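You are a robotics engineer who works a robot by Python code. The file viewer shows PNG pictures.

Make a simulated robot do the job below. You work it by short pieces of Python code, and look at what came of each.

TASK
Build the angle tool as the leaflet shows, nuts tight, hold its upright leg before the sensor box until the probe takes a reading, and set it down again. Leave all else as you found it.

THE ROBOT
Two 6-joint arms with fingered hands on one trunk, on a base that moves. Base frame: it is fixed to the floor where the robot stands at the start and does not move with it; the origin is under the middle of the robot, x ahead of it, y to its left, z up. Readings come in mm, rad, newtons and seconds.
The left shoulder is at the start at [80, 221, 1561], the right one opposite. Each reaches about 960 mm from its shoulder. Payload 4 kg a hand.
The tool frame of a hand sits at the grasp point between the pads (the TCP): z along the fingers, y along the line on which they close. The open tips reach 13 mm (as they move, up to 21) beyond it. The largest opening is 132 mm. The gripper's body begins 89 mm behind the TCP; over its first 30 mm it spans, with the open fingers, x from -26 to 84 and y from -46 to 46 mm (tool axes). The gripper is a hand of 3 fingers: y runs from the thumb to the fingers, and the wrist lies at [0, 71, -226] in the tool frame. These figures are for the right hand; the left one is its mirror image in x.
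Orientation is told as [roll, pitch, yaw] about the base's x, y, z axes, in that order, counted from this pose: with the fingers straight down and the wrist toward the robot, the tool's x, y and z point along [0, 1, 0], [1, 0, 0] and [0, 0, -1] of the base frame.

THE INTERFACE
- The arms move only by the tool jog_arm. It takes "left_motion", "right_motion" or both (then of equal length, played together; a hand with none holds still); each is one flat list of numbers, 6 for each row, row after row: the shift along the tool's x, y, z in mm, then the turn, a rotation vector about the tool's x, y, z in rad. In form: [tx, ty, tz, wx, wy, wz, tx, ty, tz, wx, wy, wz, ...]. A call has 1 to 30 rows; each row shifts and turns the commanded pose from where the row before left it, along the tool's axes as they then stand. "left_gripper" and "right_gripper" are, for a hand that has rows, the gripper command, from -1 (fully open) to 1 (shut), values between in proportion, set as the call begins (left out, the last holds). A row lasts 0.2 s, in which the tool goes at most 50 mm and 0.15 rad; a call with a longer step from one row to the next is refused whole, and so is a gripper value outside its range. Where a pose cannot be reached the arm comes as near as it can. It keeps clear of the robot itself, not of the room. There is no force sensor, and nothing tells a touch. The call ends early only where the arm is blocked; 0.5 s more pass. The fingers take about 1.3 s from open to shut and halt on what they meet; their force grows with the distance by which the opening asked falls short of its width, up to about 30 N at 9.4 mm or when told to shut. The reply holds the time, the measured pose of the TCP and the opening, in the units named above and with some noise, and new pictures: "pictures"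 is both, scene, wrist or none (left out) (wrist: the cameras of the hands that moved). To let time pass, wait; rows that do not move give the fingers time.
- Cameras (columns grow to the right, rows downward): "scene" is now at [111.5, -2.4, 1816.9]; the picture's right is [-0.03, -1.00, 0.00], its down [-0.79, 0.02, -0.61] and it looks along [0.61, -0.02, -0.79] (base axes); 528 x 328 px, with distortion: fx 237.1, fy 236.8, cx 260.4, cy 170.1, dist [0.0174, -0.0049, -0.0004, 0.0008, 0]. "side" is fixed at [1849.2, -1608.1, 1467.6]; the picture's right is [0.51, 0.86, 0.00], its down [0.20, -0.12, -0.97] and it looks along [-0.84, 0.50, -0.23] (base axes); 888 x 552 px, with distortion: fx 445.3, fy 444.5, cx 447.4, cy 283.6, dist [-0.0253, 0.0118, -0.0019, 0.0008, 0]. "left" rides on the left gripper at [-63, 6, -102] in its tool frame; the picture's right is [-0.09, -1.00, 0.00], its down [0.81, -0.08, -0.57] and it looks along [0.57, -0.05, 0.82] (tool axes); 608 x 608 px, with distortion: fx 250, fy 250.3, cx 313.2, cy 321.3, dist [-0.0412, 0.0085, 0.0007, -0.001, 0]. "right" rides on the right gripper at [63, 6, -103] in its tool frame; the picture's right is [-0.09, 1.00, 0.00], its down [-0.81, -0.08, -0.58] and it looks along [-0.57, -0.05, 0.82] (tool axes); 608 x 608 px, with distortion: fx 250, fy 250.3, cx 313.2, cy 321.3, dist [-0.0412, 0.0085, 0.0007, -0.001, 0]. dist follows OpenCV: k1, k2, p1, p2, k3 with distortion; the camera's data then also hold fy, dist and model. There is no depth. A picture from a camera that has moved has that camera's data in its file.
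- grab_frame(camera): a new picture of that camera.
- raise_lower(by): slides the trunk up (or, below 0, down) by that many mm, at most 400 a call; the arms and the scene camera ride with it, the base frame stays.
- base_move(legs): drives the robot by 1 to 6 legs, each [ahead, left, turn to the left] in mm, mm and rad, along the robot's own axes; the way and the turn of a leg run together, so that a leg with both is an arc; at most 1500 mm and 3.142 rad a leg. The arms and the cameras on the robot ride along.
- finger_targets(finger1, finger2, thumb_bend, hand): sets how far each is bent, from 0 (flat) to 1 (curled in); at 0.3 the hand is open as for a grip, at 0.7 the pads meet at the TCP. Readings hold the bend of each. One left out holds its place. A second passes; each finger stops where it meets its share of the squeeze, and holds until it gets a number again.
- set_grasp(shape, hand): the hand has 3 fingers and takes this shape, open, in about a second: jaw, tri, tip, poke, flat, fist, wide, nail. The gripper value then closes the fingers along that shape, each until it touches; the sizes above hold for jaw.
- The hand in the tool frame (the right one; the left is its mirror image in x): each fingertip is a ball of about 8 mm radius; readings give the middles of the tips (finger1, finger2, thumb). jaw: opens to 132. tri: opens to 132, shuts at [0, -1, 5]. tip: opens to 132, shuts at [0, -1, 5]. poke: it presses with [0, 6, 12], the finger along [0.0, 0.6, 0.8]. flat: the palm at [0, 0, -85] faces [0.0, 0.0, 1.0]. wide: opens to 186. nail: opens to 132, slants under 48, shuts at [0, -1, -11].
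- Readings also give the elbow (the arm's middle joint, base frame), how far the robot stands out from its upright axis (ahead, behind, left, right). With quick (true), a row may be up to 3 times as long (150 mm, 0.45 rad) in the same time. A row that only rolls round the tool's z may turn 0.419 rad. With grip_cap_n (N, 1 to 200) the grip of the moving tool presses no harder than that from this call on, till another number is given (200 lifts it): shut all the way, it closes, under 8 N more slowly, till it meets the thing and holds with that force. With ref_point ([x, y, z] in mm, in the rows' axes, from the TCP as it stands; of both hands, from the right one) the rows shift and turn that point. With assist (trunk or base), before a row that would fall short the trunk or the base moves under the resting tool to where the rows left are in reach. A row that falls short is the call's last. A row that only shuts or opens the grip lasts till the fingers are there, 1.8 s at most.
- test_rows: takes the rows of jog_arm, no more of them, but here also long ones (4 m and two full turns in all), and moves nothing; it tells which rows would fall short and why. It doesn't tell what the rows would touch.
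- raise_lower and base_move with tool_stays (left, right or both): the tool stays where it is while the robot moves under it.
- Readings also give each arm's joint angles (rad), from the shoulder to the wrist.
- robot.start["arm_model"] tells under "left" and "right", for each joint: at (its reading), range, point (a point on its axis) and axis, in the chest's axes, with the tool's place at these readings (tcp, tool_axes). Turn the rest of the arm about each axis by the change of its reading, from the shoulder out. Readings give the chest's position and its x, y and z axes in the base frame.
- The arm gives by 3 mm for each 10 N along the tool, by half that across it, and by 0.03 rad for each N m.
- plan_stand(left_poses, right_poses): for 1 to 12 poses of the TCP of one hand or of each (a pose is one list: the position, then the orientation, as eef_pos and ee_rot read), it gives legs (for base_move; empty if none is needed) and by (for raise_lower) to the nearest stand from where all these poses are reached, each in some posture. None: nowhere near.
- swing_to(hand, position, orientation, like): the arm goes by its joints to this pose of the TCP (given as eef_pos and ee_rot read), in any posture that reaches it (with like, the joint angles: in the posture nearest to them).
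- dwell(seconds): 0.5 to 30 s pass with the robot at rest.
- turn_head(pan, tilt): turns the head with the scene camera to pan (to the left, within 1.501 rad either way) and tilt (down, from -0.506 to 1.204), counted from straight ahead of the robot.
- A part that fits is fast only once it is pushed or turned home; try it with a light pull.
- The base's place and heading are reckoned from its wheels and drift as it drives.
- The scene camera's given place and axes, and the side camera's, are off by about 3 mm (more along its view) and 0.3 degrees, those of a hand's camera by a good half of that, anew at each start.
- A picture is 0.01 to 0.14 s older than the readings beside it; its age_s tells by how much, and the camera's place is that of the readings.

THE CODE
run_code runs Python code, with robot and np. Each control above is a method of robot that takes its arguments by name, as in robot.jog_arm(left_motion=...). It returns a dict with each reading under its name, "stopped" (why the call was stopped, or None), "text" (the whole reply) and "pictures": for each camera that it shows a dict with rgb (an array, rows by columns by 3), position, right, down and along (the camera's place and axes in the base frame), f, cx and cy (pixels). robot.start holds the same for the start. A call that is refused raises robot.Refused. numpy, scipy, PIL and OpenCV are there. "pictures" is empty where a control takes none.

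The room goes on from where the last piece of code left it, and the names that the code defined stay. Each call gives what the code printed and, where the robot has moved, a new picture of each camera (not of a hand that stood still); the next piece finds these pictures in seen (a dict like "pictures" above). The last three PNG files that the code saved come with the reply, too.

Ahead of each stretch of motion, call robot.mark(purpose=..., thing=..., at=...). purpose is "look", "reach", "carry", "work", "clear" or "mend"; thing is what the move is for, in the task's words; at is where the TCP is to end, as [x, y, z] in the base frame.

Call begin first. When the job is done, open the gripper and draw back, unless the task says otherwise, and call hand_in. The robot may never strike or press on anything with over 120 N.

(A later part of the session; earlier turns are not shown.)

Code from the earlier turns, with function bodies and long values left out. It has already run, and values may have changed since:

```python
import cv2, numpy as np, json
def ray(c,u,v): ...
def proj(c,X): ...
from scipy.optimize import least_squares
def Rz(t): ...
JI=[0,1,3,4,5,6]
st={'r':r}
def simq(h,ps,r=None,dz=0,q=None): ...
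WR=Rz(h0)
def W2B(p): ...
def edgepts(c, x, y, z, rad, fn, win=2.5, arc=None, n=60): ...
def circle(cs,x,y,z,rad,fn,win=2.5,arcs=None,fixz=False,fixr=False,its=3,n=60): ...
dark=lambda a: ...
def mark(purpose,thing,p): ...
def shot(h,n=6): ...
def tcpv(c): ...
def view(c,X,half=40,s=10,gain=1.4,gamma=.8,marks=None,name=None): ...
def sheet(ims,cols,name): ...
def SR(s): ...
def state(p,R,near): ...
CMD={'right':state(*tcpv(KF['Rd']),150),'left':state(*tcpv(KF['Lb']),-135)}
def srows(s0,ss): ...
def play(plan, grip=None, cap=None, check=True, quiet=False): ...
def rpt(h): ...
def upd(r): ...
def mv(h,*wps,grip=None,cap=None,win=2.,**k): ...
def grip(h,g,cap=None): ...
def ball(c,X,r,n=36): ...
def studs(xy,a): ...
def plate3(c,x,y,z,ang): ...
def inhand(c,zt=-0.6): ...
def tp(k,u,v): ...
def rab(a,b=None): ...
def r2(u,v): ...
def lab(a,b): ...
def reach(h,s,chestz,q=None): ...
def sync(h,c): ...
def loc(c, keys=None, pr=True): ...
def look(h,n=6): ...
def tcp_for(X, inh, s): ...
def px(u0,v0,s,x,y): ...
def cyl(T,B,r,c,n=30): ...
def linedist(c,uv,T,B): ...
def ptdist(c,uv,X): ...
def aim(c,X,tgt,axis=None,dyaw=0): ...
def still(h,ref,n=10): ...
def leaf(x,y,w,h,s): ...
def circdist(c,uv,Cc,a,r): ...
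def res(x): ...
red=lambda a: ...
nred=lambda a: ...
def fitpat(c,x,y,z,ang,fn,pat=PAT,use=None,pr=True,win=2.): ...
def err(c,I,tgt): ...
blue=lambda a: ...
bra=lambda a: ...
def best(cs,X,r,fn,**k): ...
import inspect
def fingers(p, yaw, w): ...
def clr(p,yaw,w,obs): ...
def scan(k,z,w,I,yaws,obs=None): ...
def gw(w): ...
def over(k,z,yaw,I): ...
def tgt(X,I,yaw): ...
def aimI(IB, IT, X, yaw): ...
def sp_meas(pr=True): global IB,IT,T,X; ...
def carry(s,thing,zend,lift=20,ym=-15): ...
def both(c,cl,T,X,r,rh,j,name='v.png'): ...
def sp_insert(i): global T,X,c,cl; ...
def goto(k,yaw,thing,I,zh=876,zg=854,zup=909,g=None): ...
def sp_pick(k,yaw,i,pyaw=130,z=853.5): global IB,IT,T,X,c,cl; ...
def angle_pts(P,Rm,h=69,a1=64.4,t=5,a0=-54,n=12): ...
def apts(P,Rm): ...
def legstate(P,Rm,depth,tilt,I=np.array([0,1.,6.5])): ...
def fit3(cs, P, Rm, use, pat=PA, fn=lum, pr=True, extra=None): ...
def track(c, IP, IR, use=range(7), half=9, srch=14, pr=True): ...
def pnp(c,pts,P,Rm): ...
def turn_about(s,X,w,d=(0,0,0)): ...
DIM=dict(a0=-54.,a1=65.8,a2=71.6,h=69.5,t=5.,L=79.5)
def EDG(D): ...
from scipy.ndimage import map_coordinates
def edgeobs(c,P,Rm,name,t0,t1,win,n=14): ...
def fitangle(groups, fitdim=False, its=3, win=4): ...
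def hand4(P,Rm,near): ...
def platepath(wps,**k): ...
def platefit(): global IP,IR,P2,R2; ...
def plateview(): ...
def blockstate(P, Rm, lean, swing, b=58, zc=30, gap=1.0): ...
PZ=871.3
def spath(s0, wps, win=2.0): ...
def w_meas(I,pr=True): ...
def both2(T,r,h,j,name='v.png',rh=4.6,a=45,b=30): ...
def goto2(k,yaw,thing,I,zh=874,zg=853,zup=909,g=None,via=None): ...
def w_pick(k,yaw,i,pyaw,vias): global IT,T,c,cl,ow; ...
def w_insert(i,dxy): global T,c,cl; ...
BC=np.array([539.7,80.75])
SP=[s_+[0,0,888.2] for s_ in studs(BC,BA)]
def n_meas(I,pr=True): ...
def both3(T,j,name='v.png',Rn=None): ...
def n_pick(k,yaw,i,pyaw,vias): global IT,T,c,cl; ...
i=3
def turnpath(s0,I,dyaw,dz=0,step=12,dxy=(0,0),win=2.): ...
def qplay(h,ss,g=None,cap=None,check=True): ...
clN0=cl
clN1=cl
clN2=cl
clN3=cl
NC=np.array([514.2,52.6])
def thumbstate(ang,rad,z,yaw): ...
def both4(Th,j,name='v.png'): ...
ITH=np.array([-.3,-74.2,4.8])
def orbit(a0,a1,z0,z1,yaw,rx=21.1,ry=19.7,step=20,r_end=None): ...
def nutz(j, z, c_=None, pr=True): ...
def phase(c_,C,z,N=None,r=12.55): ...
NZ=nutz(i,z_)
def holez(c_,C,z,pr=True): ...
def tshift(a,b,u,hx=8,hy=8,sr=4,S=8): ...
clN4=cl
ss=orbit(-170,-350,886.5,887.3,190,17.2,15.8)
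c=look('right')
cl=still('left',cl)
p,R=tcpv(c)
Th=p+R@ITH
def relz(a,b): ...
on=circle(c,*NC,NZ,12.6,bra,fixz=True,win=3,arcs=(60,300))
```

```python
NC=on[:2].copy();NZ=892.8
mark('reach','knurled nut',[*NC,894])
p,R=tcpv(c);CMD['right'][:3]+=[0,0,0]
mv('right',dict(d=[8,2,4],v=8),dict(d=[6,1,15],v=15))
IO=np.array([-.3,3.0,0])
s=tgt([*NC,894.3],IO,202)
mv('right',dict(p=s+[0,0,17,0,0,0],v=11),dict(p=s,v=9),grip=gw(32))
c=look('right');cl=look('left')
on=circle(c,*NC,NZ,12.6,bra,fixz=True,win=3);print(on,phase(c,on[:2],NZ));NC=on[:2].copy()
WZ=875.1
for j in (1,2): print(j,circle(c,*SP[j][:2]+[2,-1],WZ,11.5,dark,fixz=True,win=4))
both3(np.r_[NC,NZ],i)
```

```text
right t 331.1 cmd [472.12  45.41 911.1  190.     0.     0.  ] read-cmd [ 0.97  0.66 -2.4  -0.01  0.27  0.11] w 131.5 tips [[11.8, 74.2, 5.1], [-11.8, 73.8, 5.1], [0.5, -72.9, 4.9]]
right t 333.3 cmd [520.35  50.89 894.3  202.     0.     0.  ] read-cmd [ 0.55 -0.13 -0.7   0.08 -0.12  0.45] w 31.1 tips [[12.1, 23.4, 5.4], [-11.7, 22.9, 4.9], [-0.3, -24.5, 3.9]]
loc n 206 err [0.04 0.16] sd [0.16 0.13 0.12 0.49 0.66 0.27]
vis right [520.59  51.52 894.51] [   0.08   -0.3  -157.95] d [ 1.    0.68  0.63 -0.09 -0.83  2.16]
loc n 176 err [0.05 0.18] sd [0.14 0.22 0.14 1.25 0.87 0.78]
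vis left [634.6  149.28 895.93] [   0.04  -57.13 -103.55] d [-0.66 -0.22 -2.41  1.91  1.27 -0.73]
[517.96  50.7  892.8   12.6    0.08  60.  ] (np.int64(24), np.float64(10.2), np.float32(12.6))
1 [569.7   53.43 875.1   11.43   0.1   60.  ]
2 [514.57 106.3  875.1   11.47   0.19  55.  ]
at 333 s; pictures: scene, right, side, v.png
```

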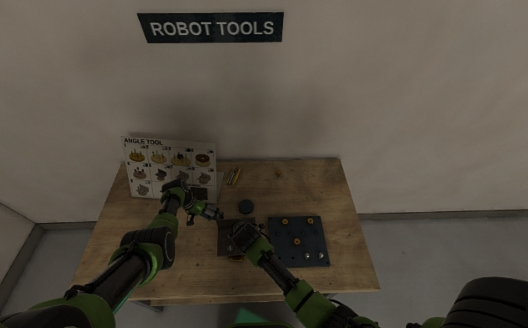

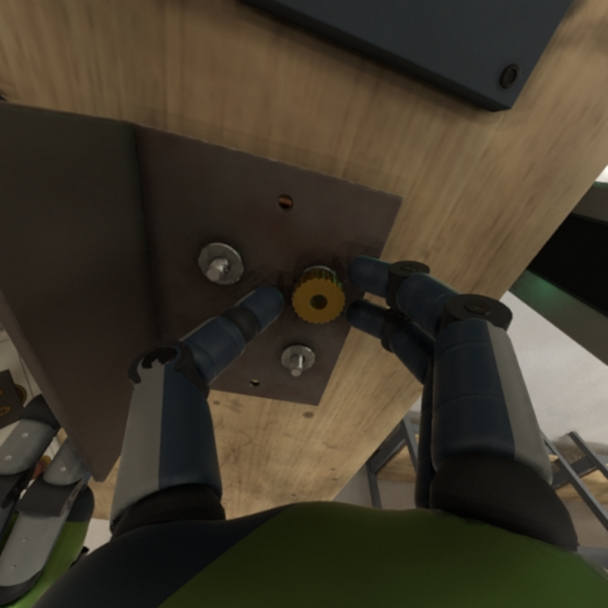

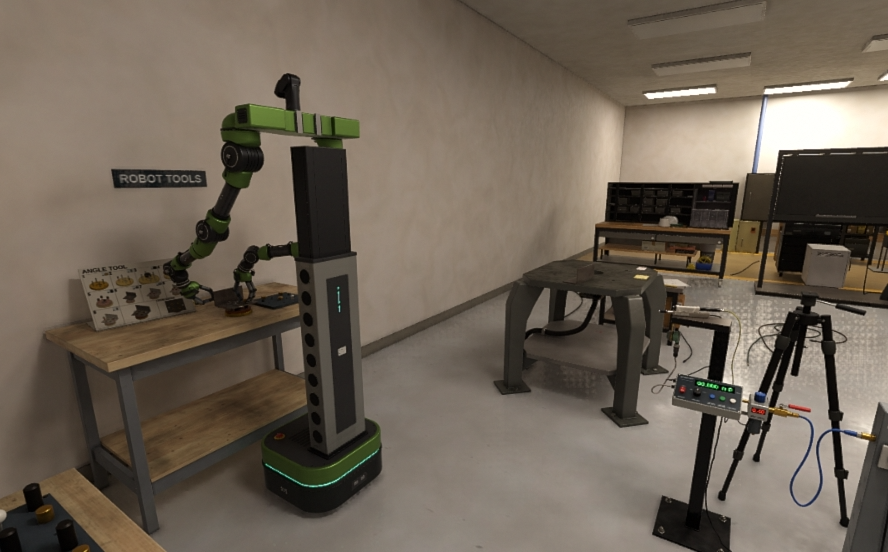

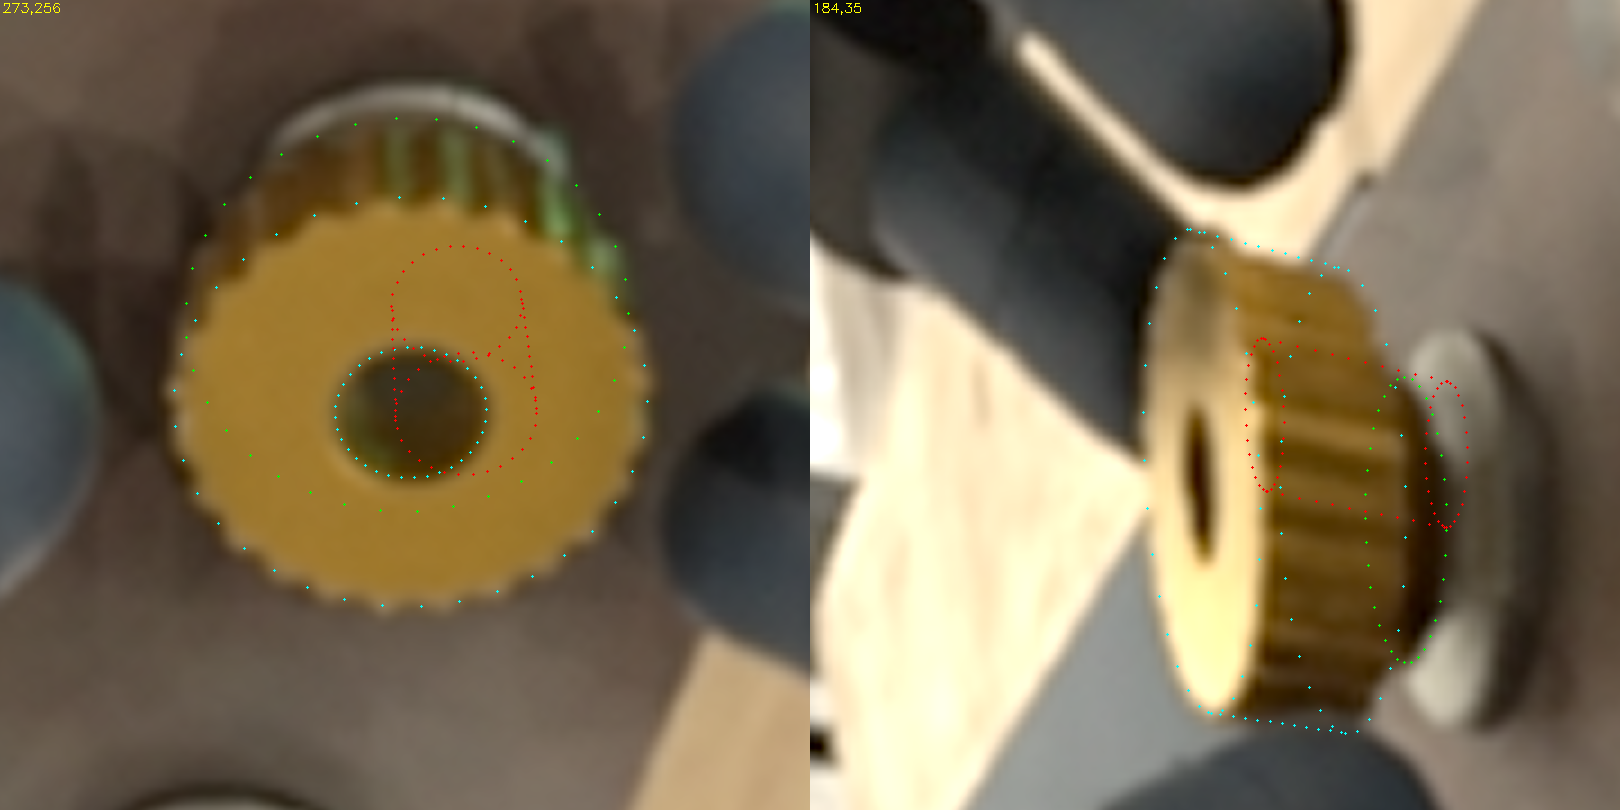

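```python
def gap(c_,C,z,pr=True):
    # nut top above the washer's near lower rim, both from the side camera
    X_=holez(c_,C,z,False);a=np.degrees(np.arctan2(*(c_['position'][:2]-C)[::-1]))
    e=edgepts(c_,X_[0],C[1],WZ,11.5,dark,3,(a-25,a+25),15);P_=c_['position']
    zs=[]
    for q in e:
        d=q-P_;A_=d[:2]@d[:2];B_=2*d[:2]@(P_[:2]-X_[:2]);D_=B_*B_-4*A_*((P_[:2]-X_[:2])@(P_[:2]-X_[:2])-11.5**2)
        if D_>0: zs.append(P_[2]+d[2]*(-B_-np.sqrt(D_))/(2*A_))
    if pr: print('nut top %.2f washer %.2f  above washer %.2f'%(X_[2],np.median(zs),X_[2]-np.median(zs)),'x %.1f'%X_[0])
    return X_[2]-np.median(zs)
gap(clN0,np.array([514.2,52.6]),894.4);gap(clN3,np.array([514.2,52.6]),893.7);gap(clN4,np.array([514.2,52.6]),893.3);gap(cl,NC,892.8)
IA=np.array([-.4,3.6,0])
def stroke(deg,cap=10,w=13,back=True,step=12,pitch=1.25):
    grip('right',gw(w),cap)
    qplay('right',turnpath(CMD['right'],IA,-deg,-deg/360*pitch,step))
    if back:
        grip('right',gw(32));qplay('right',turnpath(CMD['right'],IO,deg,0,18))
def nutlook(pr=True):
    global c,cl,NC,NZ,on
    c=look('right');cl=still('left',cl);on=circle(c,*NC,NZ,12.6,bra,fixz=True,win=3);NC=on[:2].copy();g=gap(cl,NC,NZ);NZ=WZ+g
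    on=circle(c,*NC,NZ,12.6,bra,fixz=True,win=1.5);NC=on[:2].copy();p,R=tcpv(c);print(on,phase(c,NC,NZ),'in hand',R.T@(on[:3]-p));return g
mark('work','knurled nut',CMD['right'][:3])
CMD['right'][4:]=0
stroke(306);nutlook();both3(np.r_[NC,NZ],i)
```

```text
nut top 894.66 washer 874.78  above washer 19.88 x 514.6
nut top 893.76 washer 875.26  above washer 18.50 x 514.4
nut top 893.20 washer 874.59  above washer 18.61 x 514.7
nut top 892.76 washer 874.52  above washer 18.24 x 517.7
right t 334.8 cmd [520.35  50.89 894.3  202.     0.     0.  ] read-cmd [ 0.46 -0.08 -1.1   0.08 -0.12  0.45] w 18.6 tips [[11.9, 17.0, 4.5], [-11.8, 15.8, 5.0], [1.1, -17.8, 2.7]]
[520.4   50.7  894.29 198.92   0.     0.  ] [-0.7   0.04  1.44 -0.31 -0.84 -2.64] 0.0
[520.48  50.15 894.26 190.23   0.     0.  ] [-0.72  0.06  1.42 -0.43 -0.9  -2.43] 0.0
[520.45  49.41 894.22 178.46   0.     0.  ] [-0.75  0.08  1.4  -0.56 -1.01 -2.18] 0.0
[520.28  48.69 894.18 166.69   0.     0.  ] [-0.77  0.11  1.36 -0.64 -1.13 -1.96] 0.0
[519.96  48.02 894.14 154.92   0.     0.  ] [-0.78  0.14  1.32 -0.68 -1.26 -1.77] 0.0
[519.51  47.43 894.1  143.15   0.     0.  ] [-0.79  0.18  1.27 -0.7  -1.39 -1.6 ] 0.0
[518.95  46.94 894.05 131.38   0.     0.  ] [-0.79  0.22  1.21 -0.7  -1.51 -1.43] 0.0
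[518.3   46.58 894.01 119.62   0.     0.  ] [-0.79  0.27  1.15 -0.67 -1.62 -1.27] 0.0
[517.59  46.36 893.97 107.85   0.     0.  ] [-0.78  0.31  1.09 -0.62 -1.72 -1.1 ] 0.0
[516.85  46.29 893.93  96.08   0.     0.  ] [-0.76  0.35  1.03 -0.55 -1.81 -0.93] 0.0
[516.11  46.36 893.89  84.31   0.     0.  ] [-0.74  0.38  0.98 -0.47 -1.89 -0.76] 0.0
[515.4   46.59 893.85  72.54   0.     0.  ] [-0.72  0.41  0.93 -0.36 -1.94 -0.57] 0.0
[514.76  46.96 893.81  60.77   0.     0.  ] [-0.7   0.44  0.89 -0.25 -1.98 -0.39] 0.0
[514.2   47.45 893.77  49.     0.     0.  ] [-0.67  0.45  0.87 -0.13 -2.01 -0.2 ] 0.1
[513.76  48.05 893.73  37.23   0.     0.  ] [-0.65  0.46  0.86 -0.   -2.01 -0.01] 2.6
[513.44  48.72 893.69  25.46   0.     0.  ] [-0.62  0.46  0.86  0.12 -2.01  0.19] 0.2
[513.27  49.44 893.65  13.69   0.     0.  ] [-0.59  0.44  0.89  0.25 -1.98  0.38] 0.0
[513.25  50.19 893.61   1.92   0.     0.  ] [-0.57  0.42  0.92  0.36 -1.94  0.56] 0.0
[513.39  50.92 893.56  -9.85   0.     0.  ] [-0.55  0.39  0.97  0.46 -1.89  0.74] 0.0
[513.67  51.61 893.52 -21.62   0.     0.  ] [-0.53  0.35  1.02  0.55 -1.82  0.92] 0.0
[514.08  52.22 893.48 -33.38   0.     0.  ] [-0.51  0.31  1.08  0.62 -1.73  1.09] 0.0
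[514.61  52.74 893.44 -45.15   0.     0.  ] [-0.5   0.27  1.14  0.67 -1.63  1.25] 0.0
[515.24  53.14 893.4  -56.92   0.     0.  ] [-0.5   0.23  1.2   0.7  -1.52  1.42] 0.0
[515.93  53.41 893.36 -68.69   0.     0.  ] [-0.5   0.19  1.26  0.71 -1.39  1.58] 0.0
[516.66  53.52 893.32 -80.46   0.     0.  ] [-0.5   0.15  1.31  0.69 -1.27  1.76] 0.0
[517.41  53.49 893.28 -92.23   0.     0.  ] [-0.52  0.11  1.35  0.65 -1.14  1.95] 0.0
[ 517.94   53.37  893.25 -100.92    0.      0.  ] [-0.53  0.09  1.38  0.59 -1.05  2.1 ] 0.0
[ 518.12   53.3   893.24 -104.      0.      0.  ] [-0.54  0.08  1.39  0.57 -1.02  2.16] 0.0
right t 341.0 cmd [ 518.12   53.3   893.24 -104.      0.      0.  ] read-cmd [ 2.14 -0.15 -0.14  0.17  0.05  0.46] w 17.9 tips [[11.8, 16.6, 4.7], [-11.5, 16.8, 4.7], [-0.1, -17.6, 2.9]]
right t 342.1 cmd [ 518.12   53.3   893.24 -104.      0.      0.  ] read-cmd [ 1.04  0.55 -0.54  0.28  0.12  0.26] w 32.4 tips [[12.3, 25.9, 5.2], [-12.2, 24.0, 5.2], [0.1, -25.1, 4.0]]
right t 346.5 cmd [520.    51.31 893.24 202.     0.     0.  ] read-cmd [ 1.98  1.02 -0.14  0.14  0.21  0.09] w 32.7 tips [[12.3, 25.9, 5.2], [-12.2, 24.0, 5.2], [0.1, -25.1, 4.0]]
loc n 198 err [0.04 0.16] sd [0.16 0.13 0.12 0.5  0.65 0.27]
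vis right [520.9   51.52 893.75] [  -0.15    0.09 -157.72] d [ 0.79  0.01  0.07  0.55 -0.2   1.07]
nut top 891.47 washer 874.19  above washer 17.28 x 516.9
[517.37  50.48 892.38  12.51   0.08  60.  ] (np.int64(24), np.float64(12.2), np.float32(14.6)) in hand [-0.38  3.66  1.37]
at 347 s; pictures: scene, side, v.png
```

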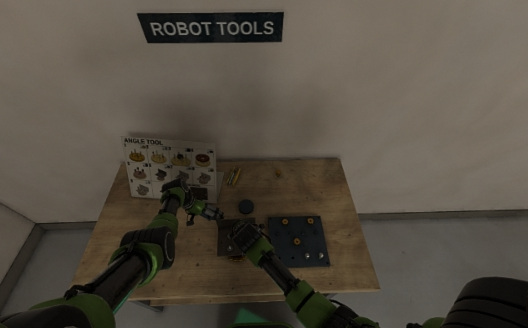

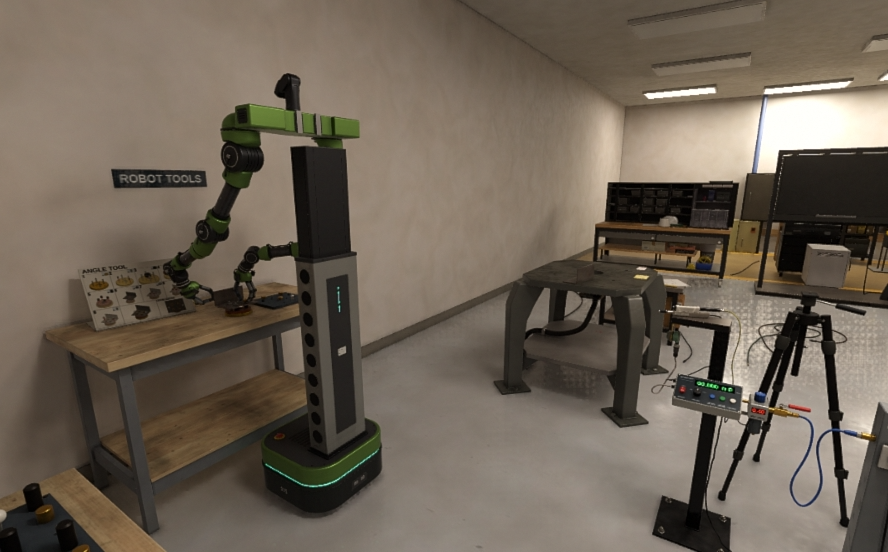

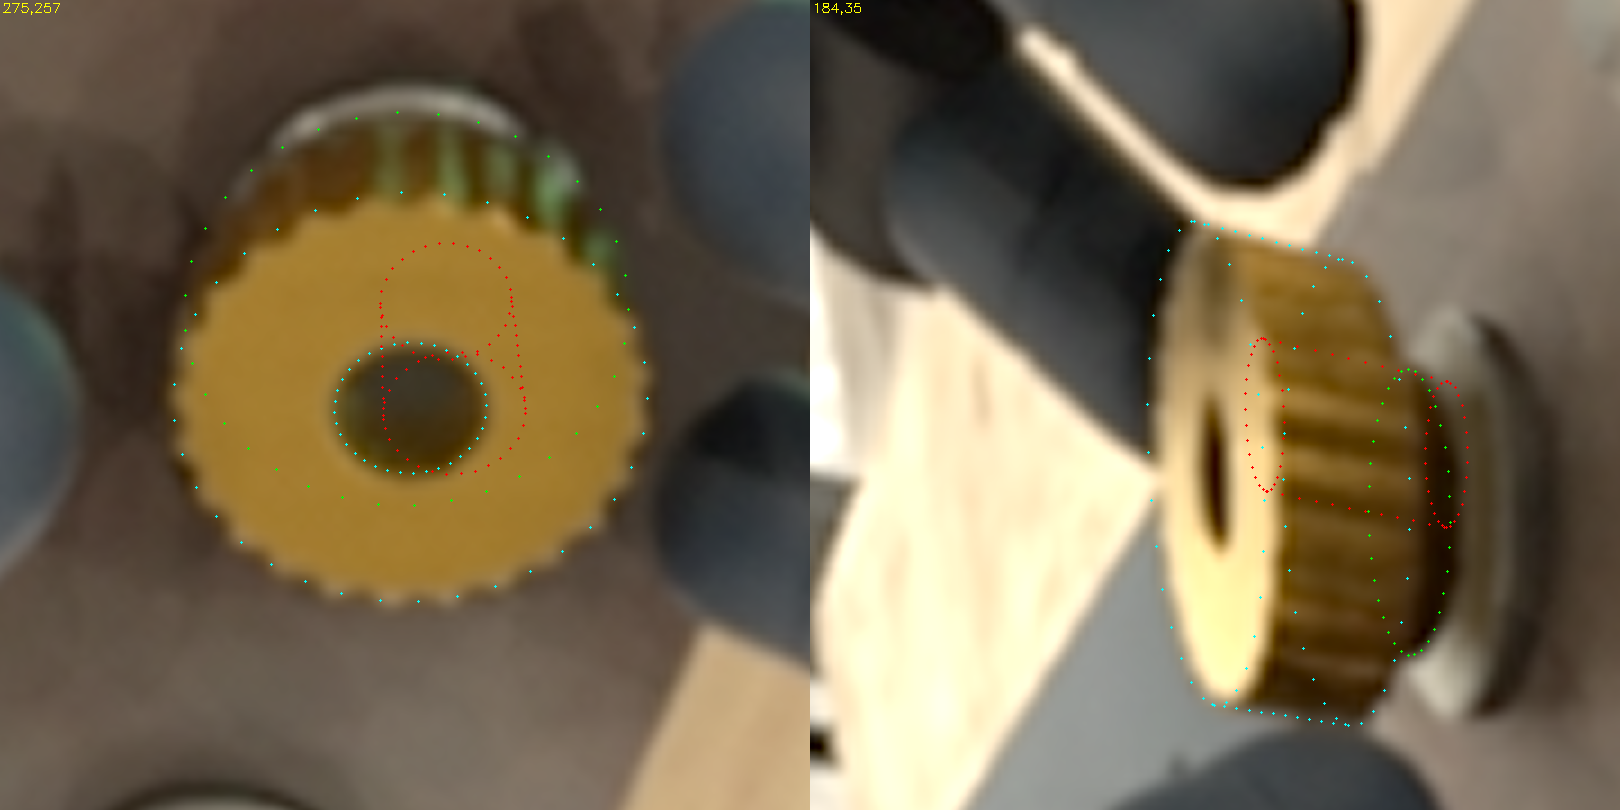

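```python
def chk(h,ss,dz=0,pr=False):
    res=simq(h,[(W2B(s[:3]),WR@SR(s)) for s in ss],dz=dz);m=max(e_ for _,e_ in res)
    if pr or m>6:
        for s,(q,e_) in zip(ss,res): print(s,q[JI],round(e_,1))
    return m
def qplay(h,ss,g=None,cap=None,check=True):
    if check and chk(h,ss)>6: raise Exception('reach')
    kw={}
    if g is not None: kw[h+'_gripper']=float(g)
    if cap is not None: kw['grip_cap_n']=cap
    for i_ in range(0,len(ss),30):
        r=upd(robot.jog_arm(**{h+'_motion':srows(CMD[h],ss[i_:i_+30])},quick=True,**kw));kw={};CMD[h]=ss[i_:i_+30][-1].copy()
        if r['stopped']: break
    rpt(h);return r
stroke(306);nutlook();both3(np.r_[NC,NZ],i)
```

```text
right t 348.0 cmd [520.    51.31 893.24 202.     0.     0.  ] read-cmd [ 1.9  -1.44 -1.44  0.14  0.27  0.11] w 18.1 tips [[11.9, 17.0, 5.4], [-12.6, 18.4, 5.2], [-0.1, -16.3, 4.0]]
right t 354.2 cmd [ 517.77   53.73  892.17 -104.      0.      0.  ] read-cmd [ 1.94  0.29 -0.07 -0.    0.11  0.21] w 17.9 tips [[12.3, 17.1, 5.1], [-12.1, 18.7, 5.7], [0.7, -15.5, 3.4]]
right t 355.4 cmd [ 517.77   53.73  892.17 -104.      0.      0.  ] read-cmd [2.24 1.26 1.62 0.11 0.08 0.1 ] w 31.7 tips [[12.4, 24.9, 6.3], [-12.0, 24.6, 4.9], [0.3, -26.0, 4.3]]
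right t 359.8 cmd [519.65  51.74 892.17 202.     0.     0.  ] read-cmd [1.63 0.98 2.12 0.02 0.16 0.06] w 31.2 tips [[12.4, 24.9, 6.3], [-11.9, 24.1, 4.9], [0.3, -26.0, 4.3]]
loc n 201 err [0.04 0.14] sd [0.16 0.13 0.12 0.51 0.66 0.27]
vis right [520.88  53.23 894.89] [  -0.11    0.15 -157.92] d [ 0.7  -1.41  0.25 -0.34  0.31  0.32]
nut top 890.31 washer 874.09  above washer 16.22 x 516.6
[517.29  50.61 891.32  12.54   0.07  60.  ] (np.int64(24), np.float64(7.8), np.float32(14.0)) in hand [1.08 4.32 3.55]
at 360 s; pictures: scene, side, v.png
```

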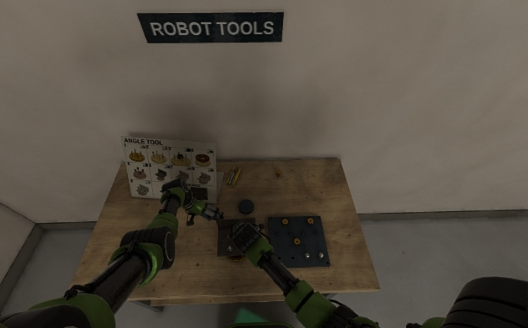

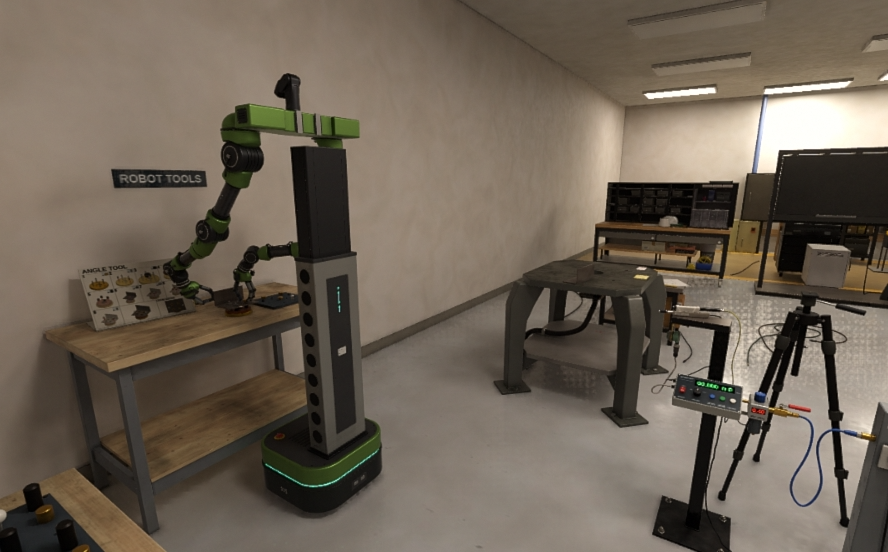

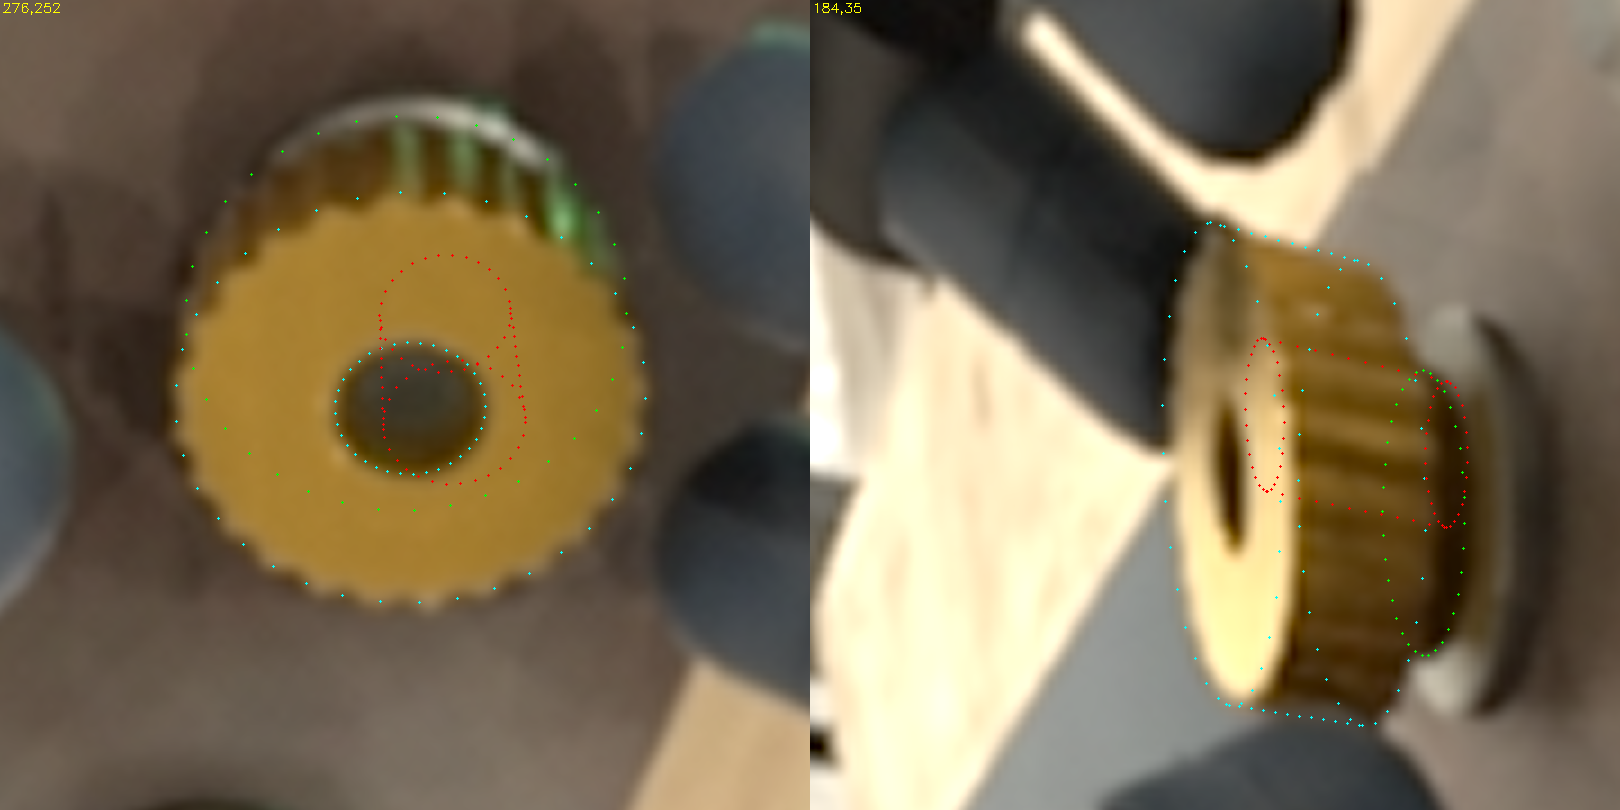

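```python
def recentre(z=None):
    sync('right',c);CMD['right'][4:]=0;s=tgt([*NC,z or NZ+1.3],IA,CMD['right'][3])
    if np.linalg.norm(s[:3]-CMD['right'][:3])>1: mv('right',dict(p=s,v=4),win=1.)
recentre(892.3)
stroke(306);nutlook();both3(np.r_[NC,NZ],i)
```

```text
right t 360.7 cmd [520.78  51.59 892.3  202.08   0.     0.  ] read-cmd [ 0.17 -0.97 -1.3  -0.11  0.29  0.05] w 31.2 tips [[12.4, 24.9, 6.3], [-11.9, 24.1, 4.9], [0.3, -26.0, 4.3]]
right t 362.0 cmd [520.78  51.59 892.3  202.08   0.     0.  ] read-cmd [-0.05 -0.74 -1.7  -0.11  0.24  0.16] w 19.2 tips [[11.8, 16.4, 5.2], [-12.3, 17.7, 5.4], [-0.7, -17.2, 2.6]]
right t 368.1 cmd [ 518.54   54.01  891.24 -103.92    0.      0.  ] read-cmd [-0.06 -1.83 -0.74  0.14 -0.05  0.78] w 19.1 tips [[11.6, 13.2, 3.5], [-12.0, 17.6, 4.5], [-0.7, -17.2, 2.6]]
right t 369.4 cmd [ 518.54   54.01  891.24 -103.92    0.      0.  ] read-cmd [ 0.95 -1.24 -1.04  0.09 -0.08  0.37] w 32.1 tips [[12.9, 23.5, 5.3], [-12.3, 24.0, 4.9], [0.1, -23.9, 4.5]]
right t 373.8 cmd [520.42  52.02 891.24 202.08   0.     0.  ] read-cmd [ 0.54 -0.73 -0.24  0.06  0.25 -0.15] w 30.6 tips [[12.9, 23.5, 5.3], [-12.3, 24.0, 4.9], [0.2, -24.9, 4.5]]
loc n 198 err [0.04 0.16] sd [0.14 0.13 0.12 0.51 0.63 0.26]
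vis right [520.62  51.88 891.82] [  -0.09    0.27 -157.82] d [ 1.58 -0.25 -1.11 -0.54 -0.24  1.59]
nut top 889.55 washer 874.02  above washer 15.53 x 512.7
[513.55  51.46 890.63  12.52   0.07  60.  ] (np.int64(24), np.float64(8.1), np.float32(15.7)) in hand [-2.27  6.71  1.16]
at 374 s; pictures: scene, right, side, v.png
```

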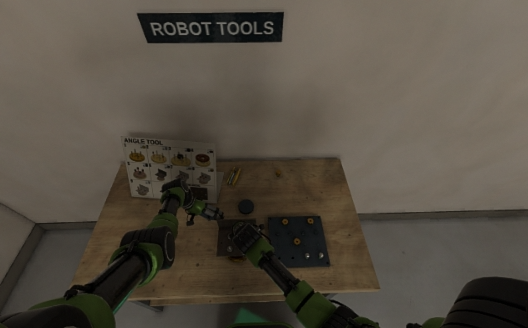

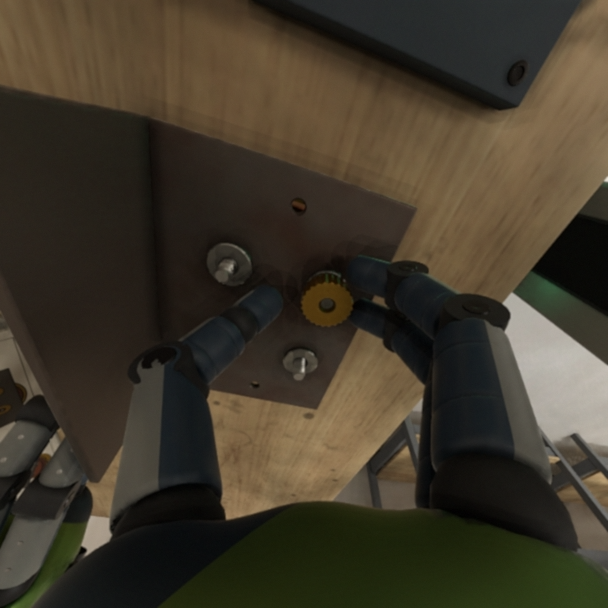

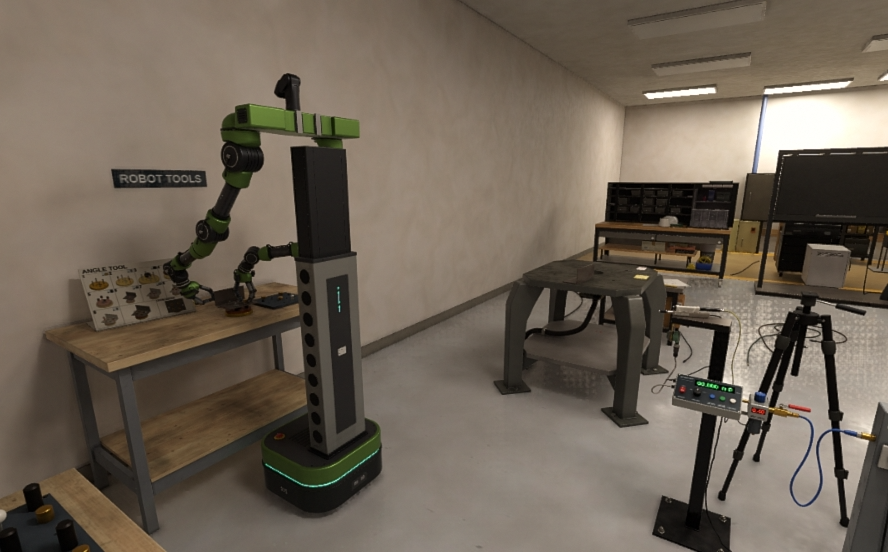

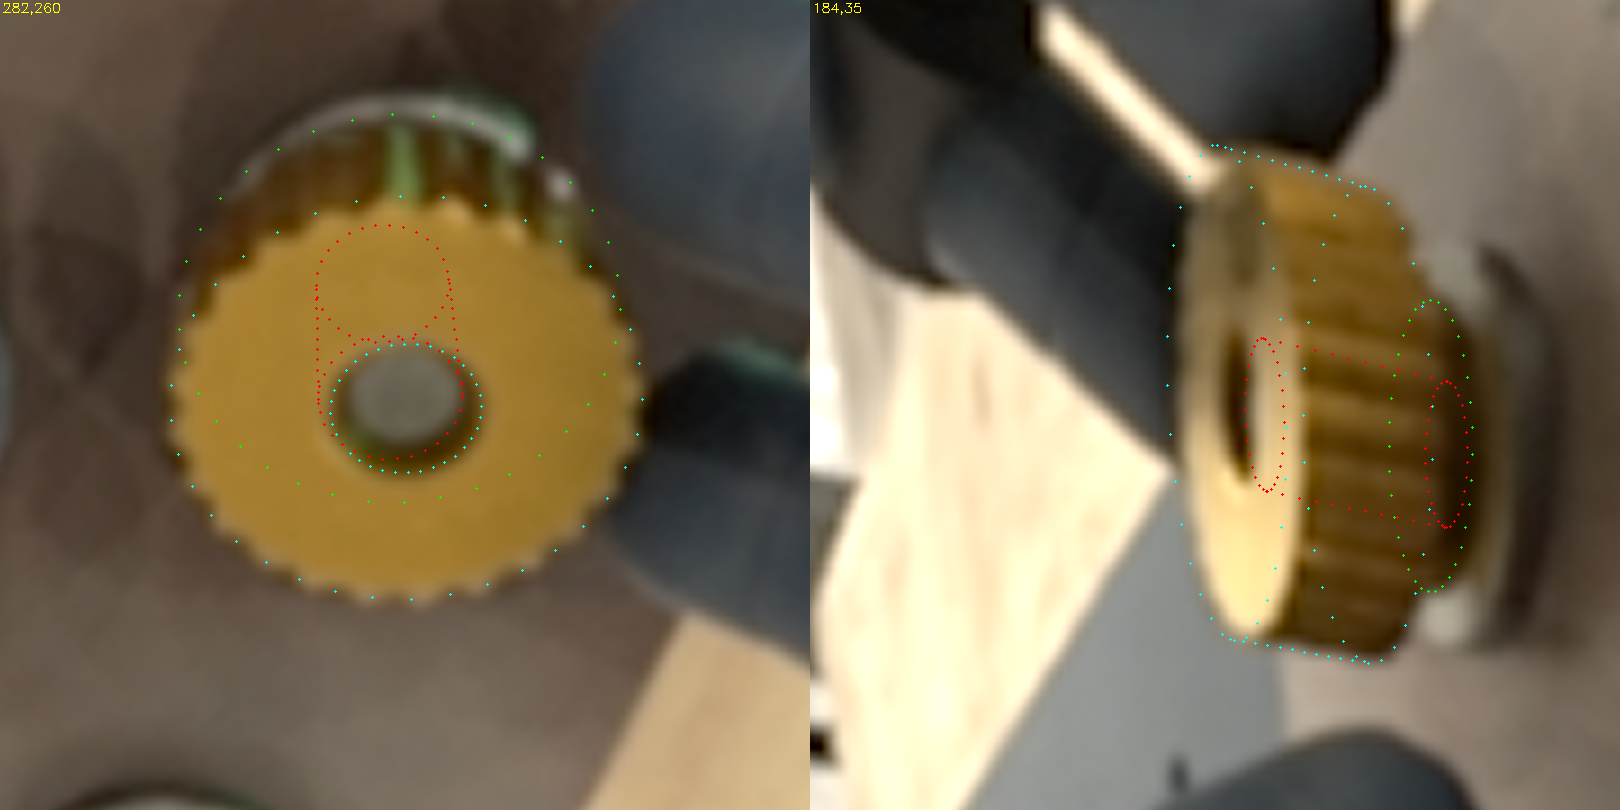

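```python
def occl(c_,X_):
    # True where the hand's own fingers hide the point (right or left camera, narrow opening)
    u=np.atleast_2d(proj(c_,X_));m=np.zeros((608,608),np.uint8)
    cv2.fillPoly(m,[np.array([(345,245),(420,250),(520,290),(608,560),(608,608),(0,608),(100,520),(120,350),(265,270),(305,290),(235,390),(230,500),(410,495),(405,385),(335,325)])],1)
    if c_['hand']=='left': m=m[:,::-1]
    ok=(u>4).all(1)&(u<603).all(1);ui=np.clip(u,0,607).astype(int);return ~ok|(m[ui[:,1],ui[:,0]]>0)
def asm(c_,P,a,pr=True,its=3,win=7):
    # plate pose (x,y,yaw) from its outline in one frame
    P=np.array(P,float);C=c_['position']
    for it in range(its):
        Rm=Rz(np.radians(a));Cl=Rm.T@(C-P);O=[];E=EDG(DIM)
        names=['freeb' if Cl[0]<DIM['a0'] else 'free','endLb' if Cl[1]>DIM['L'] else 'endL','endRb' if Cl[1]<-DIM['L'] else 'endR']
        for nm in names:
            A_,B_=[P+Rm@np.array(x,float) for x in E[nm]]
            for t_ in np.linspace(.05,.9,18):
                X_=A_+(B_-A_)*t_
                if ((X_-C)@c_['along'])<20 or occl(c_,X_)[0]: continue
                r_=edgeobs(c_,P,Rm,nm,t_,t_,win if it==0 else 2.5,1)
                if r_: O.append((nm,r_[0]))
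        def res(q):
            Q=Rz(np.radians(a+q[2]));Cl=Q.T@(C-P-[q[0],q[1],0]);o=[]
            for nm,r_ in O:
                n_=np.cross(np.array(E[nm][0])-Cl,np.array(E[nm][1])-Cl);o.append(250*(r_@Q)@n_/np.linalg.norm(n_))
            return np.r_[o,q*.02]
        s=least_squares(res,np.zeros(3),loss='cauchy',f_scale=.5);P[:2]+=s.x[:2];a+=s.x[2]
    if pr: print('plate',P,'yaw %.2f'%a,'n',len(O),'res %.2f'%np.median(np.abs(s.fun)))
    return P,a
PB,BA=asm(c,np.r_[NC+Rz(np.radians(1))[:2,:2]@[26,28],PZ],1.)
print('from nut',NC+Rz(np.radians(BA))[:2,:2]@[26,28])
cl=look('left');p,R=tcpv(cl)
print([Rz(np.radians(BA)).T@(p+R@(np.array(t_)+[0,1.2,1.5])-PB) for t_ in st['r']['left_fingertips']])
sheet([view(c,PB,half=200,s=2,gain=2,gamma=.75,marks=[apts(PB,Rz(np.radians(BA)))]),view(cl,PB+[70,70,35],half=100,s=4,gain=2,gamma=.75,marks=[apts(PB,Rz(np.radians(BA)))])],2,'b.png')
```

```text
Traceback (most recent call last):
  File "code168", line 29, in <module>
    PB,BA=asm(c,np.r_[NC+Rz(np.radians(1))[:2,:2]@[26,28],PZ],1.)
          ~~~^^^^^^^^^^^^^^^^^^^^^^^^^^^^^^^^^^^^^^^^^^^^^^^^^^^^
  File "code168", line 19, in asm
    r_=edgeobs(c_,P,Rm,nm,t_,t_,win if it==0 else 2.5,1)
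  File "code131", line 10, in edgeobs
    A,B=[P+Rm@np.array(x,float) for x in EDG(DIM)[name]];tt=np.linspace(t0,t1,n)[:,None];u=proj(c,A+(B-A)*tt);d=proj(c,A+(B-A)*(tt+.002))-u;d/=np.linalg.norm(d,axis=1,keepdims=True);nn=d[:,::-1]*[1,-1]
                                                                                                                                               ~~~~~~~~~~~~~~^^^^^^^^^^^^^^^^^^^^^^^^
numpy.exceptions.AxisError: axis 1 is out of bounds for array of dimension 1
at 374 s; pictures: none, as the robot has not moved
```

```python
src=inspect.getsource(asm).replace("t_,t_,win if it==0 else 2.5,1)","t_,t_+.015,win if it==0 else 2.5,2)");exec(src)
PB,BA=asm(c,np.r_[NC+Rz(np.radians(1))[:2,:2]@[26,28],PZ],1.)
print('from nut',NC+Rz(np.radians(BA))[:2,:2]@[26,28])
cl=look('left');p,R=tcpv(cl)
print([Rz(np.radians(BA)).T@(p+R@(np.array(t_)+[0,1.2,1.5])-PB) for t_ in st['r']['left_fingertips']])
sheet([view(c,PB,half=200,s=2,gain=2,gamma=.75,marks=[apts(PB,Rz(np.radians(BA)))]),view(cl,PB+[70,70,35],half=100,s=4,gain=2,gamma=.75,marks=[apts(PB,Rz(np.radians(BA)))])],2,'b.png')
```

```text
plate [538.98  79.94 871.3 ] yaw 0.17 n 38 res 0.11
from nut [539.47  79.54]
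loc n 182 err [0.05 0.16] sd [0.14 0.21 0.14 1.23 0.84 0.75]
vis left [634.77 149.35 896.08] [   0.05  -57.15 -103.57] d [-0.55 -0.06 -2.41  1.46  1.33 -0.96]
[array([83.52, 67.81, 22.86]), array([106.62,  63.38,  22.55]), array([95.05, 67.85, 24.66])]
at 374 s; pictures: b.png
```

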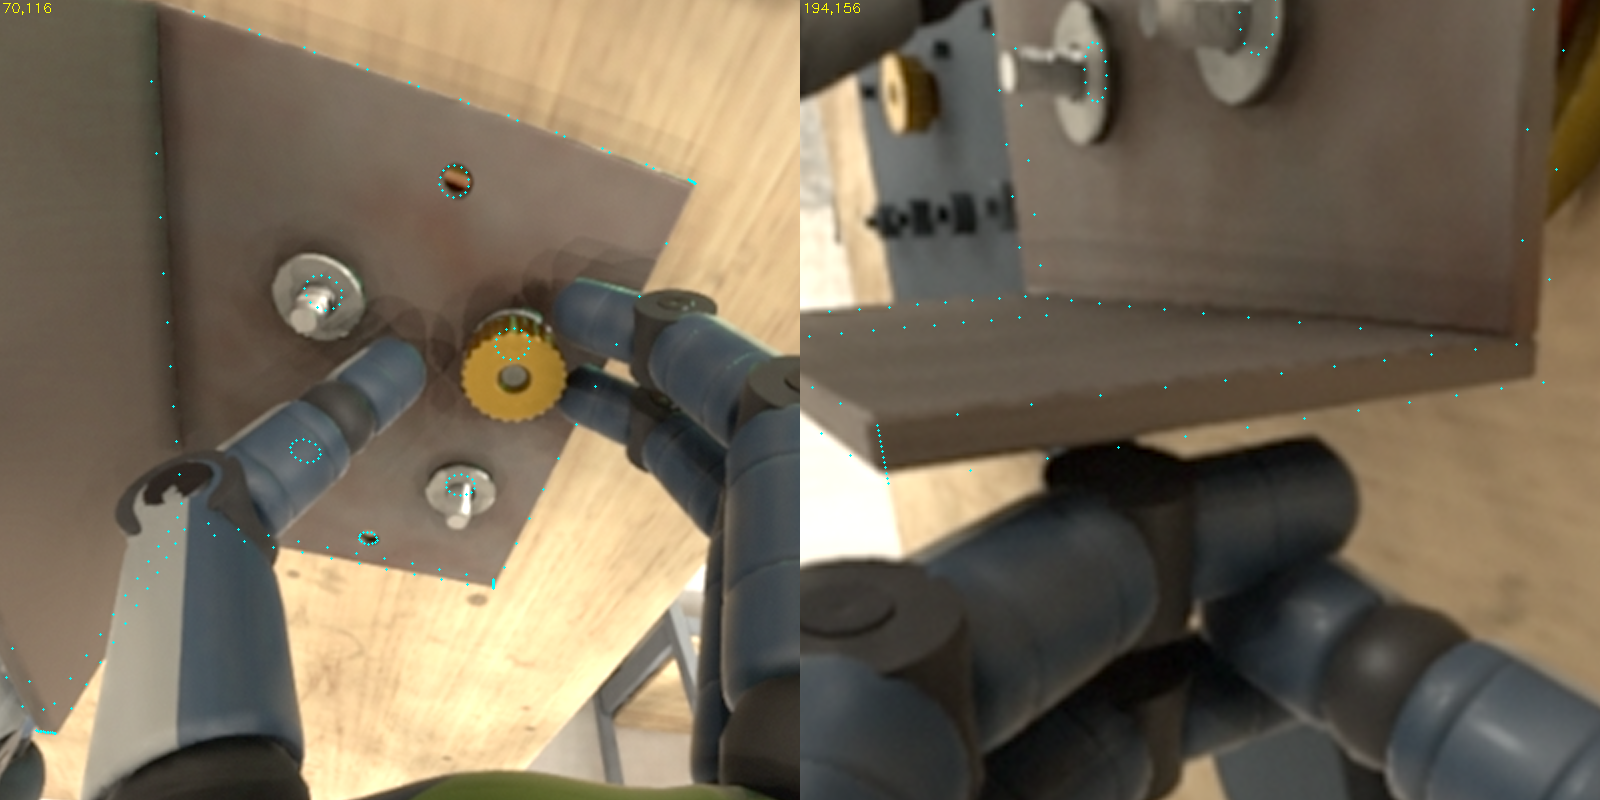

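```python
NZ=890.2
def nutstate(tag=''):
    global c,NC,PB,BA
    c=loc(shot('right',6),pr=False);on=circle(c,*NC,NZ,12.6,bra,fixz=True,win=3);on=circle(c,*on[:2],NZ,12.6,bra,fixz=True,win=1.5);PB,BA=asm(c,np.r_[PB[:2]+on[:2]-NC,PZ],BA,pr=False);NC=on[:2].copy()
    ph=phase(c,NC,NZ,24,r=on[3]);p,R=tcpv(c);y=state(p,R,CMD['right'][3])[3]
    print(tag,'nut',NC,'plate',PB[:2],'yaw %.2f'%BA,'hand %.1f'%y,'knurl on plate %.1f'%((ph[1]-BA)%15),'in hand %.1f'%((ph[1]-y)%15),'amp',ph[2],'I',R.T@(on[:3]-p))
nutstate('start')
recentre(891.7)
grip('right',gw(9),25);nutstate('gripped')
for k_ in range(3):
    qplay('right',turnpath(CMD['right'],IA,-11,0,6,win=1.));nutstate(k_)
```

```text
start nut [513.46  51.71] plate [539.01  79.93] yaw 0.18 hand 202.2 knurl on plate 7.9 in hand 0.9 amp 15.7 I [-2.54  6.71  1.59]
right t 374.6 cmd [516.95  52.7  891.7  202.18   0.     0.  ] read-cmd [ 1.11 -0.06 -1.3  -0.15  0.22 -0.09] w 30.6 tips [[12.9, 23.5, 5.3], [-12.3, 24.0, 4.9], [0.2, -24.9, 4.5]]
right t 375.9 cmd [516.95  52.7  891.7  202.18   0.     0.  ] read-cmd [ 1.14 -0.42 -2.4  -0.27  0.27  0.11] w 17.2 tips [[12.0, 16.0, 4.7], [-11.7, 17.2, 5.4], [0.3, -16.4, 2.7]]
gripped nut [513.53  51.77] plate [539.01  79.97] yaw 0.21 hand 202.0 knurl on plate 7.9 in hand 1.1 amp 11.2 I [-0.28  3.53 -0.24]
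right t 377.0 cmd [517.07  52.02 891.7  191.18   0.     0.  ] read-cmd [ 0.13 -0.74 -3.    0.19 -0.01  0.35] w 17.2 tips [[12.4, 14.7, 4.9], [-11.7, 17.2, 5.4], [0.3, -16.4, 2.7]]
0 nut [513.46  51.91] plate [538.92  80.1 ] yaw 0.13 hand 191.5 knurl on plate 6.3 in hand 9.9 amp 8.9 I [-0.53  3.48 -0.29]
right t 378.7 cmd [517.06  51.32 891.7  180.18   0.     0.  ] read-cmd [ 1.24 -0.75 -2.4   0.25 -0.06 -0.12] w 17.2 tips [[12.4, 14.7, 4.9], [-11.7, 17.2, 5.4], [0.3, -16.4, 2.7]]
1 nut [513.43  51.67] plate [538.92  79.78] yaw 0.02 hand 180.5 knurl on plate 14.0 in hand 13.5 amp 8.2 I [-0.85  3.66  0.04]
right t 379.7 cmd [516.92  50.64 891.7  169.18   0.     0.  ] read-cmd [ 0.57 -1.34 -1.    0.42 -0.08  0.19] w 17.6 tips [[12.4, 14.7, 4.9], [-11.8, 18.0, 5.6], [-0.1, -14.4, 3.2]]
2 nut [512.89  52.49] plate [538.67  80.33] yaw -0.53 hand 169.7 knurl on plate 6.2 in hand 1.0 amp 7.4 I [-1.37  3.87  0.31]
at 380 s; pictures: scene, right, side
```

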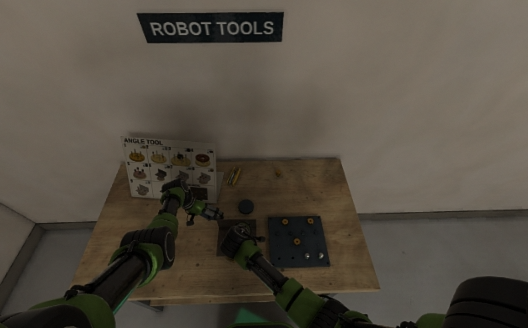

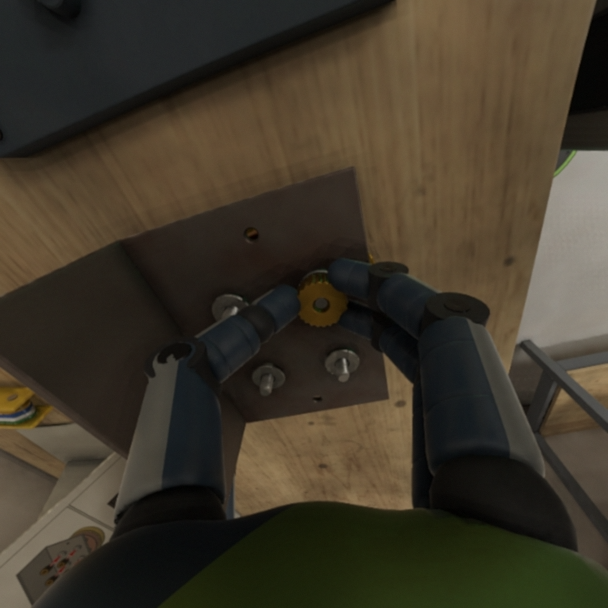

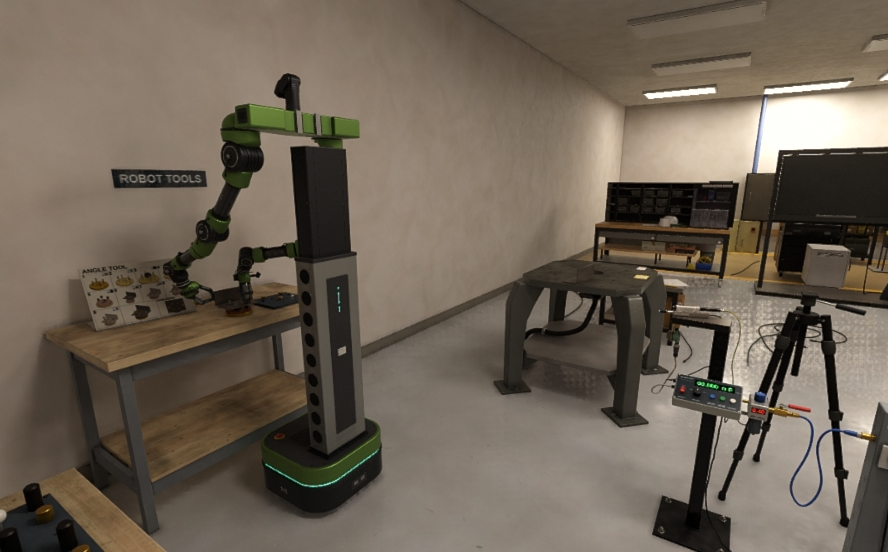

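```python
def nutstate(tag=''):
    global c,NC,PB,BA
    c=loc(shot('right',6),pr=False);on=circle(c,*NC,NZ,12.6,bra,fixz=True,win=3);on=circle(c,*on[:2],NZ,12.6,bra,fixz=True,win=1.5);PB,BA=asm(c,np.r_[PB[:2]+on[:2]-NC,PZ],BA,pr=False);NC=on[:2].copy()
    ph=phase(c,NC,NZ,24,r=on[3]);p,R=tcpv(c);y=state(p,R,CMD['right'][3])[3]
    print(tag,'nut',NC,'plate',PB[:2],'yaw %.2f'%BA,'hand %.1f'%y,'knurl on plate %.1f'%((ph[1]-BA)%15),'in hand %.1f'%((ph[1]-y)%15),'amp',ph[2],'I',R.T@(on[:3]-p));return (ph[1]-BA)%15
k0=6.2
for k_ in range(6):
    b0=BA;qplay('right',turnpath(CMD['right'],IA,-13,0,7,win=1.));k1=nutstate(k_);adv=(k0-k1+1)%15-1;k0=k1;print('advance %.1f'%adv)
    if adv<2 or BA<-4: break
view(c,np.r_[NC,NZ],half=50,s=8,gain=2,gamma=.75,name='b.png');
```

```text
right t 380.7 cmd [516.59  49.89 891.7  156.18   0.     0.  ] read-cmd [-0.56 -1.39 -1.7   0.3  -0.16  0.07] w 17.1 tips [[11.4, 11.6, 3.8], [-12.2, 18.7, 5.4], [-0.1, -14.4, 3.2]]
0 nut [512.35  54.08] plate [538.39  81.42] yaw -1.68 hand 156.5 knurl on plate 6.4 in hand 13.2 amp 8.1 I [-3.44  4.23  0.56]
advance -0.2
at 381 s; pictures: scene, right, side, b.png
```

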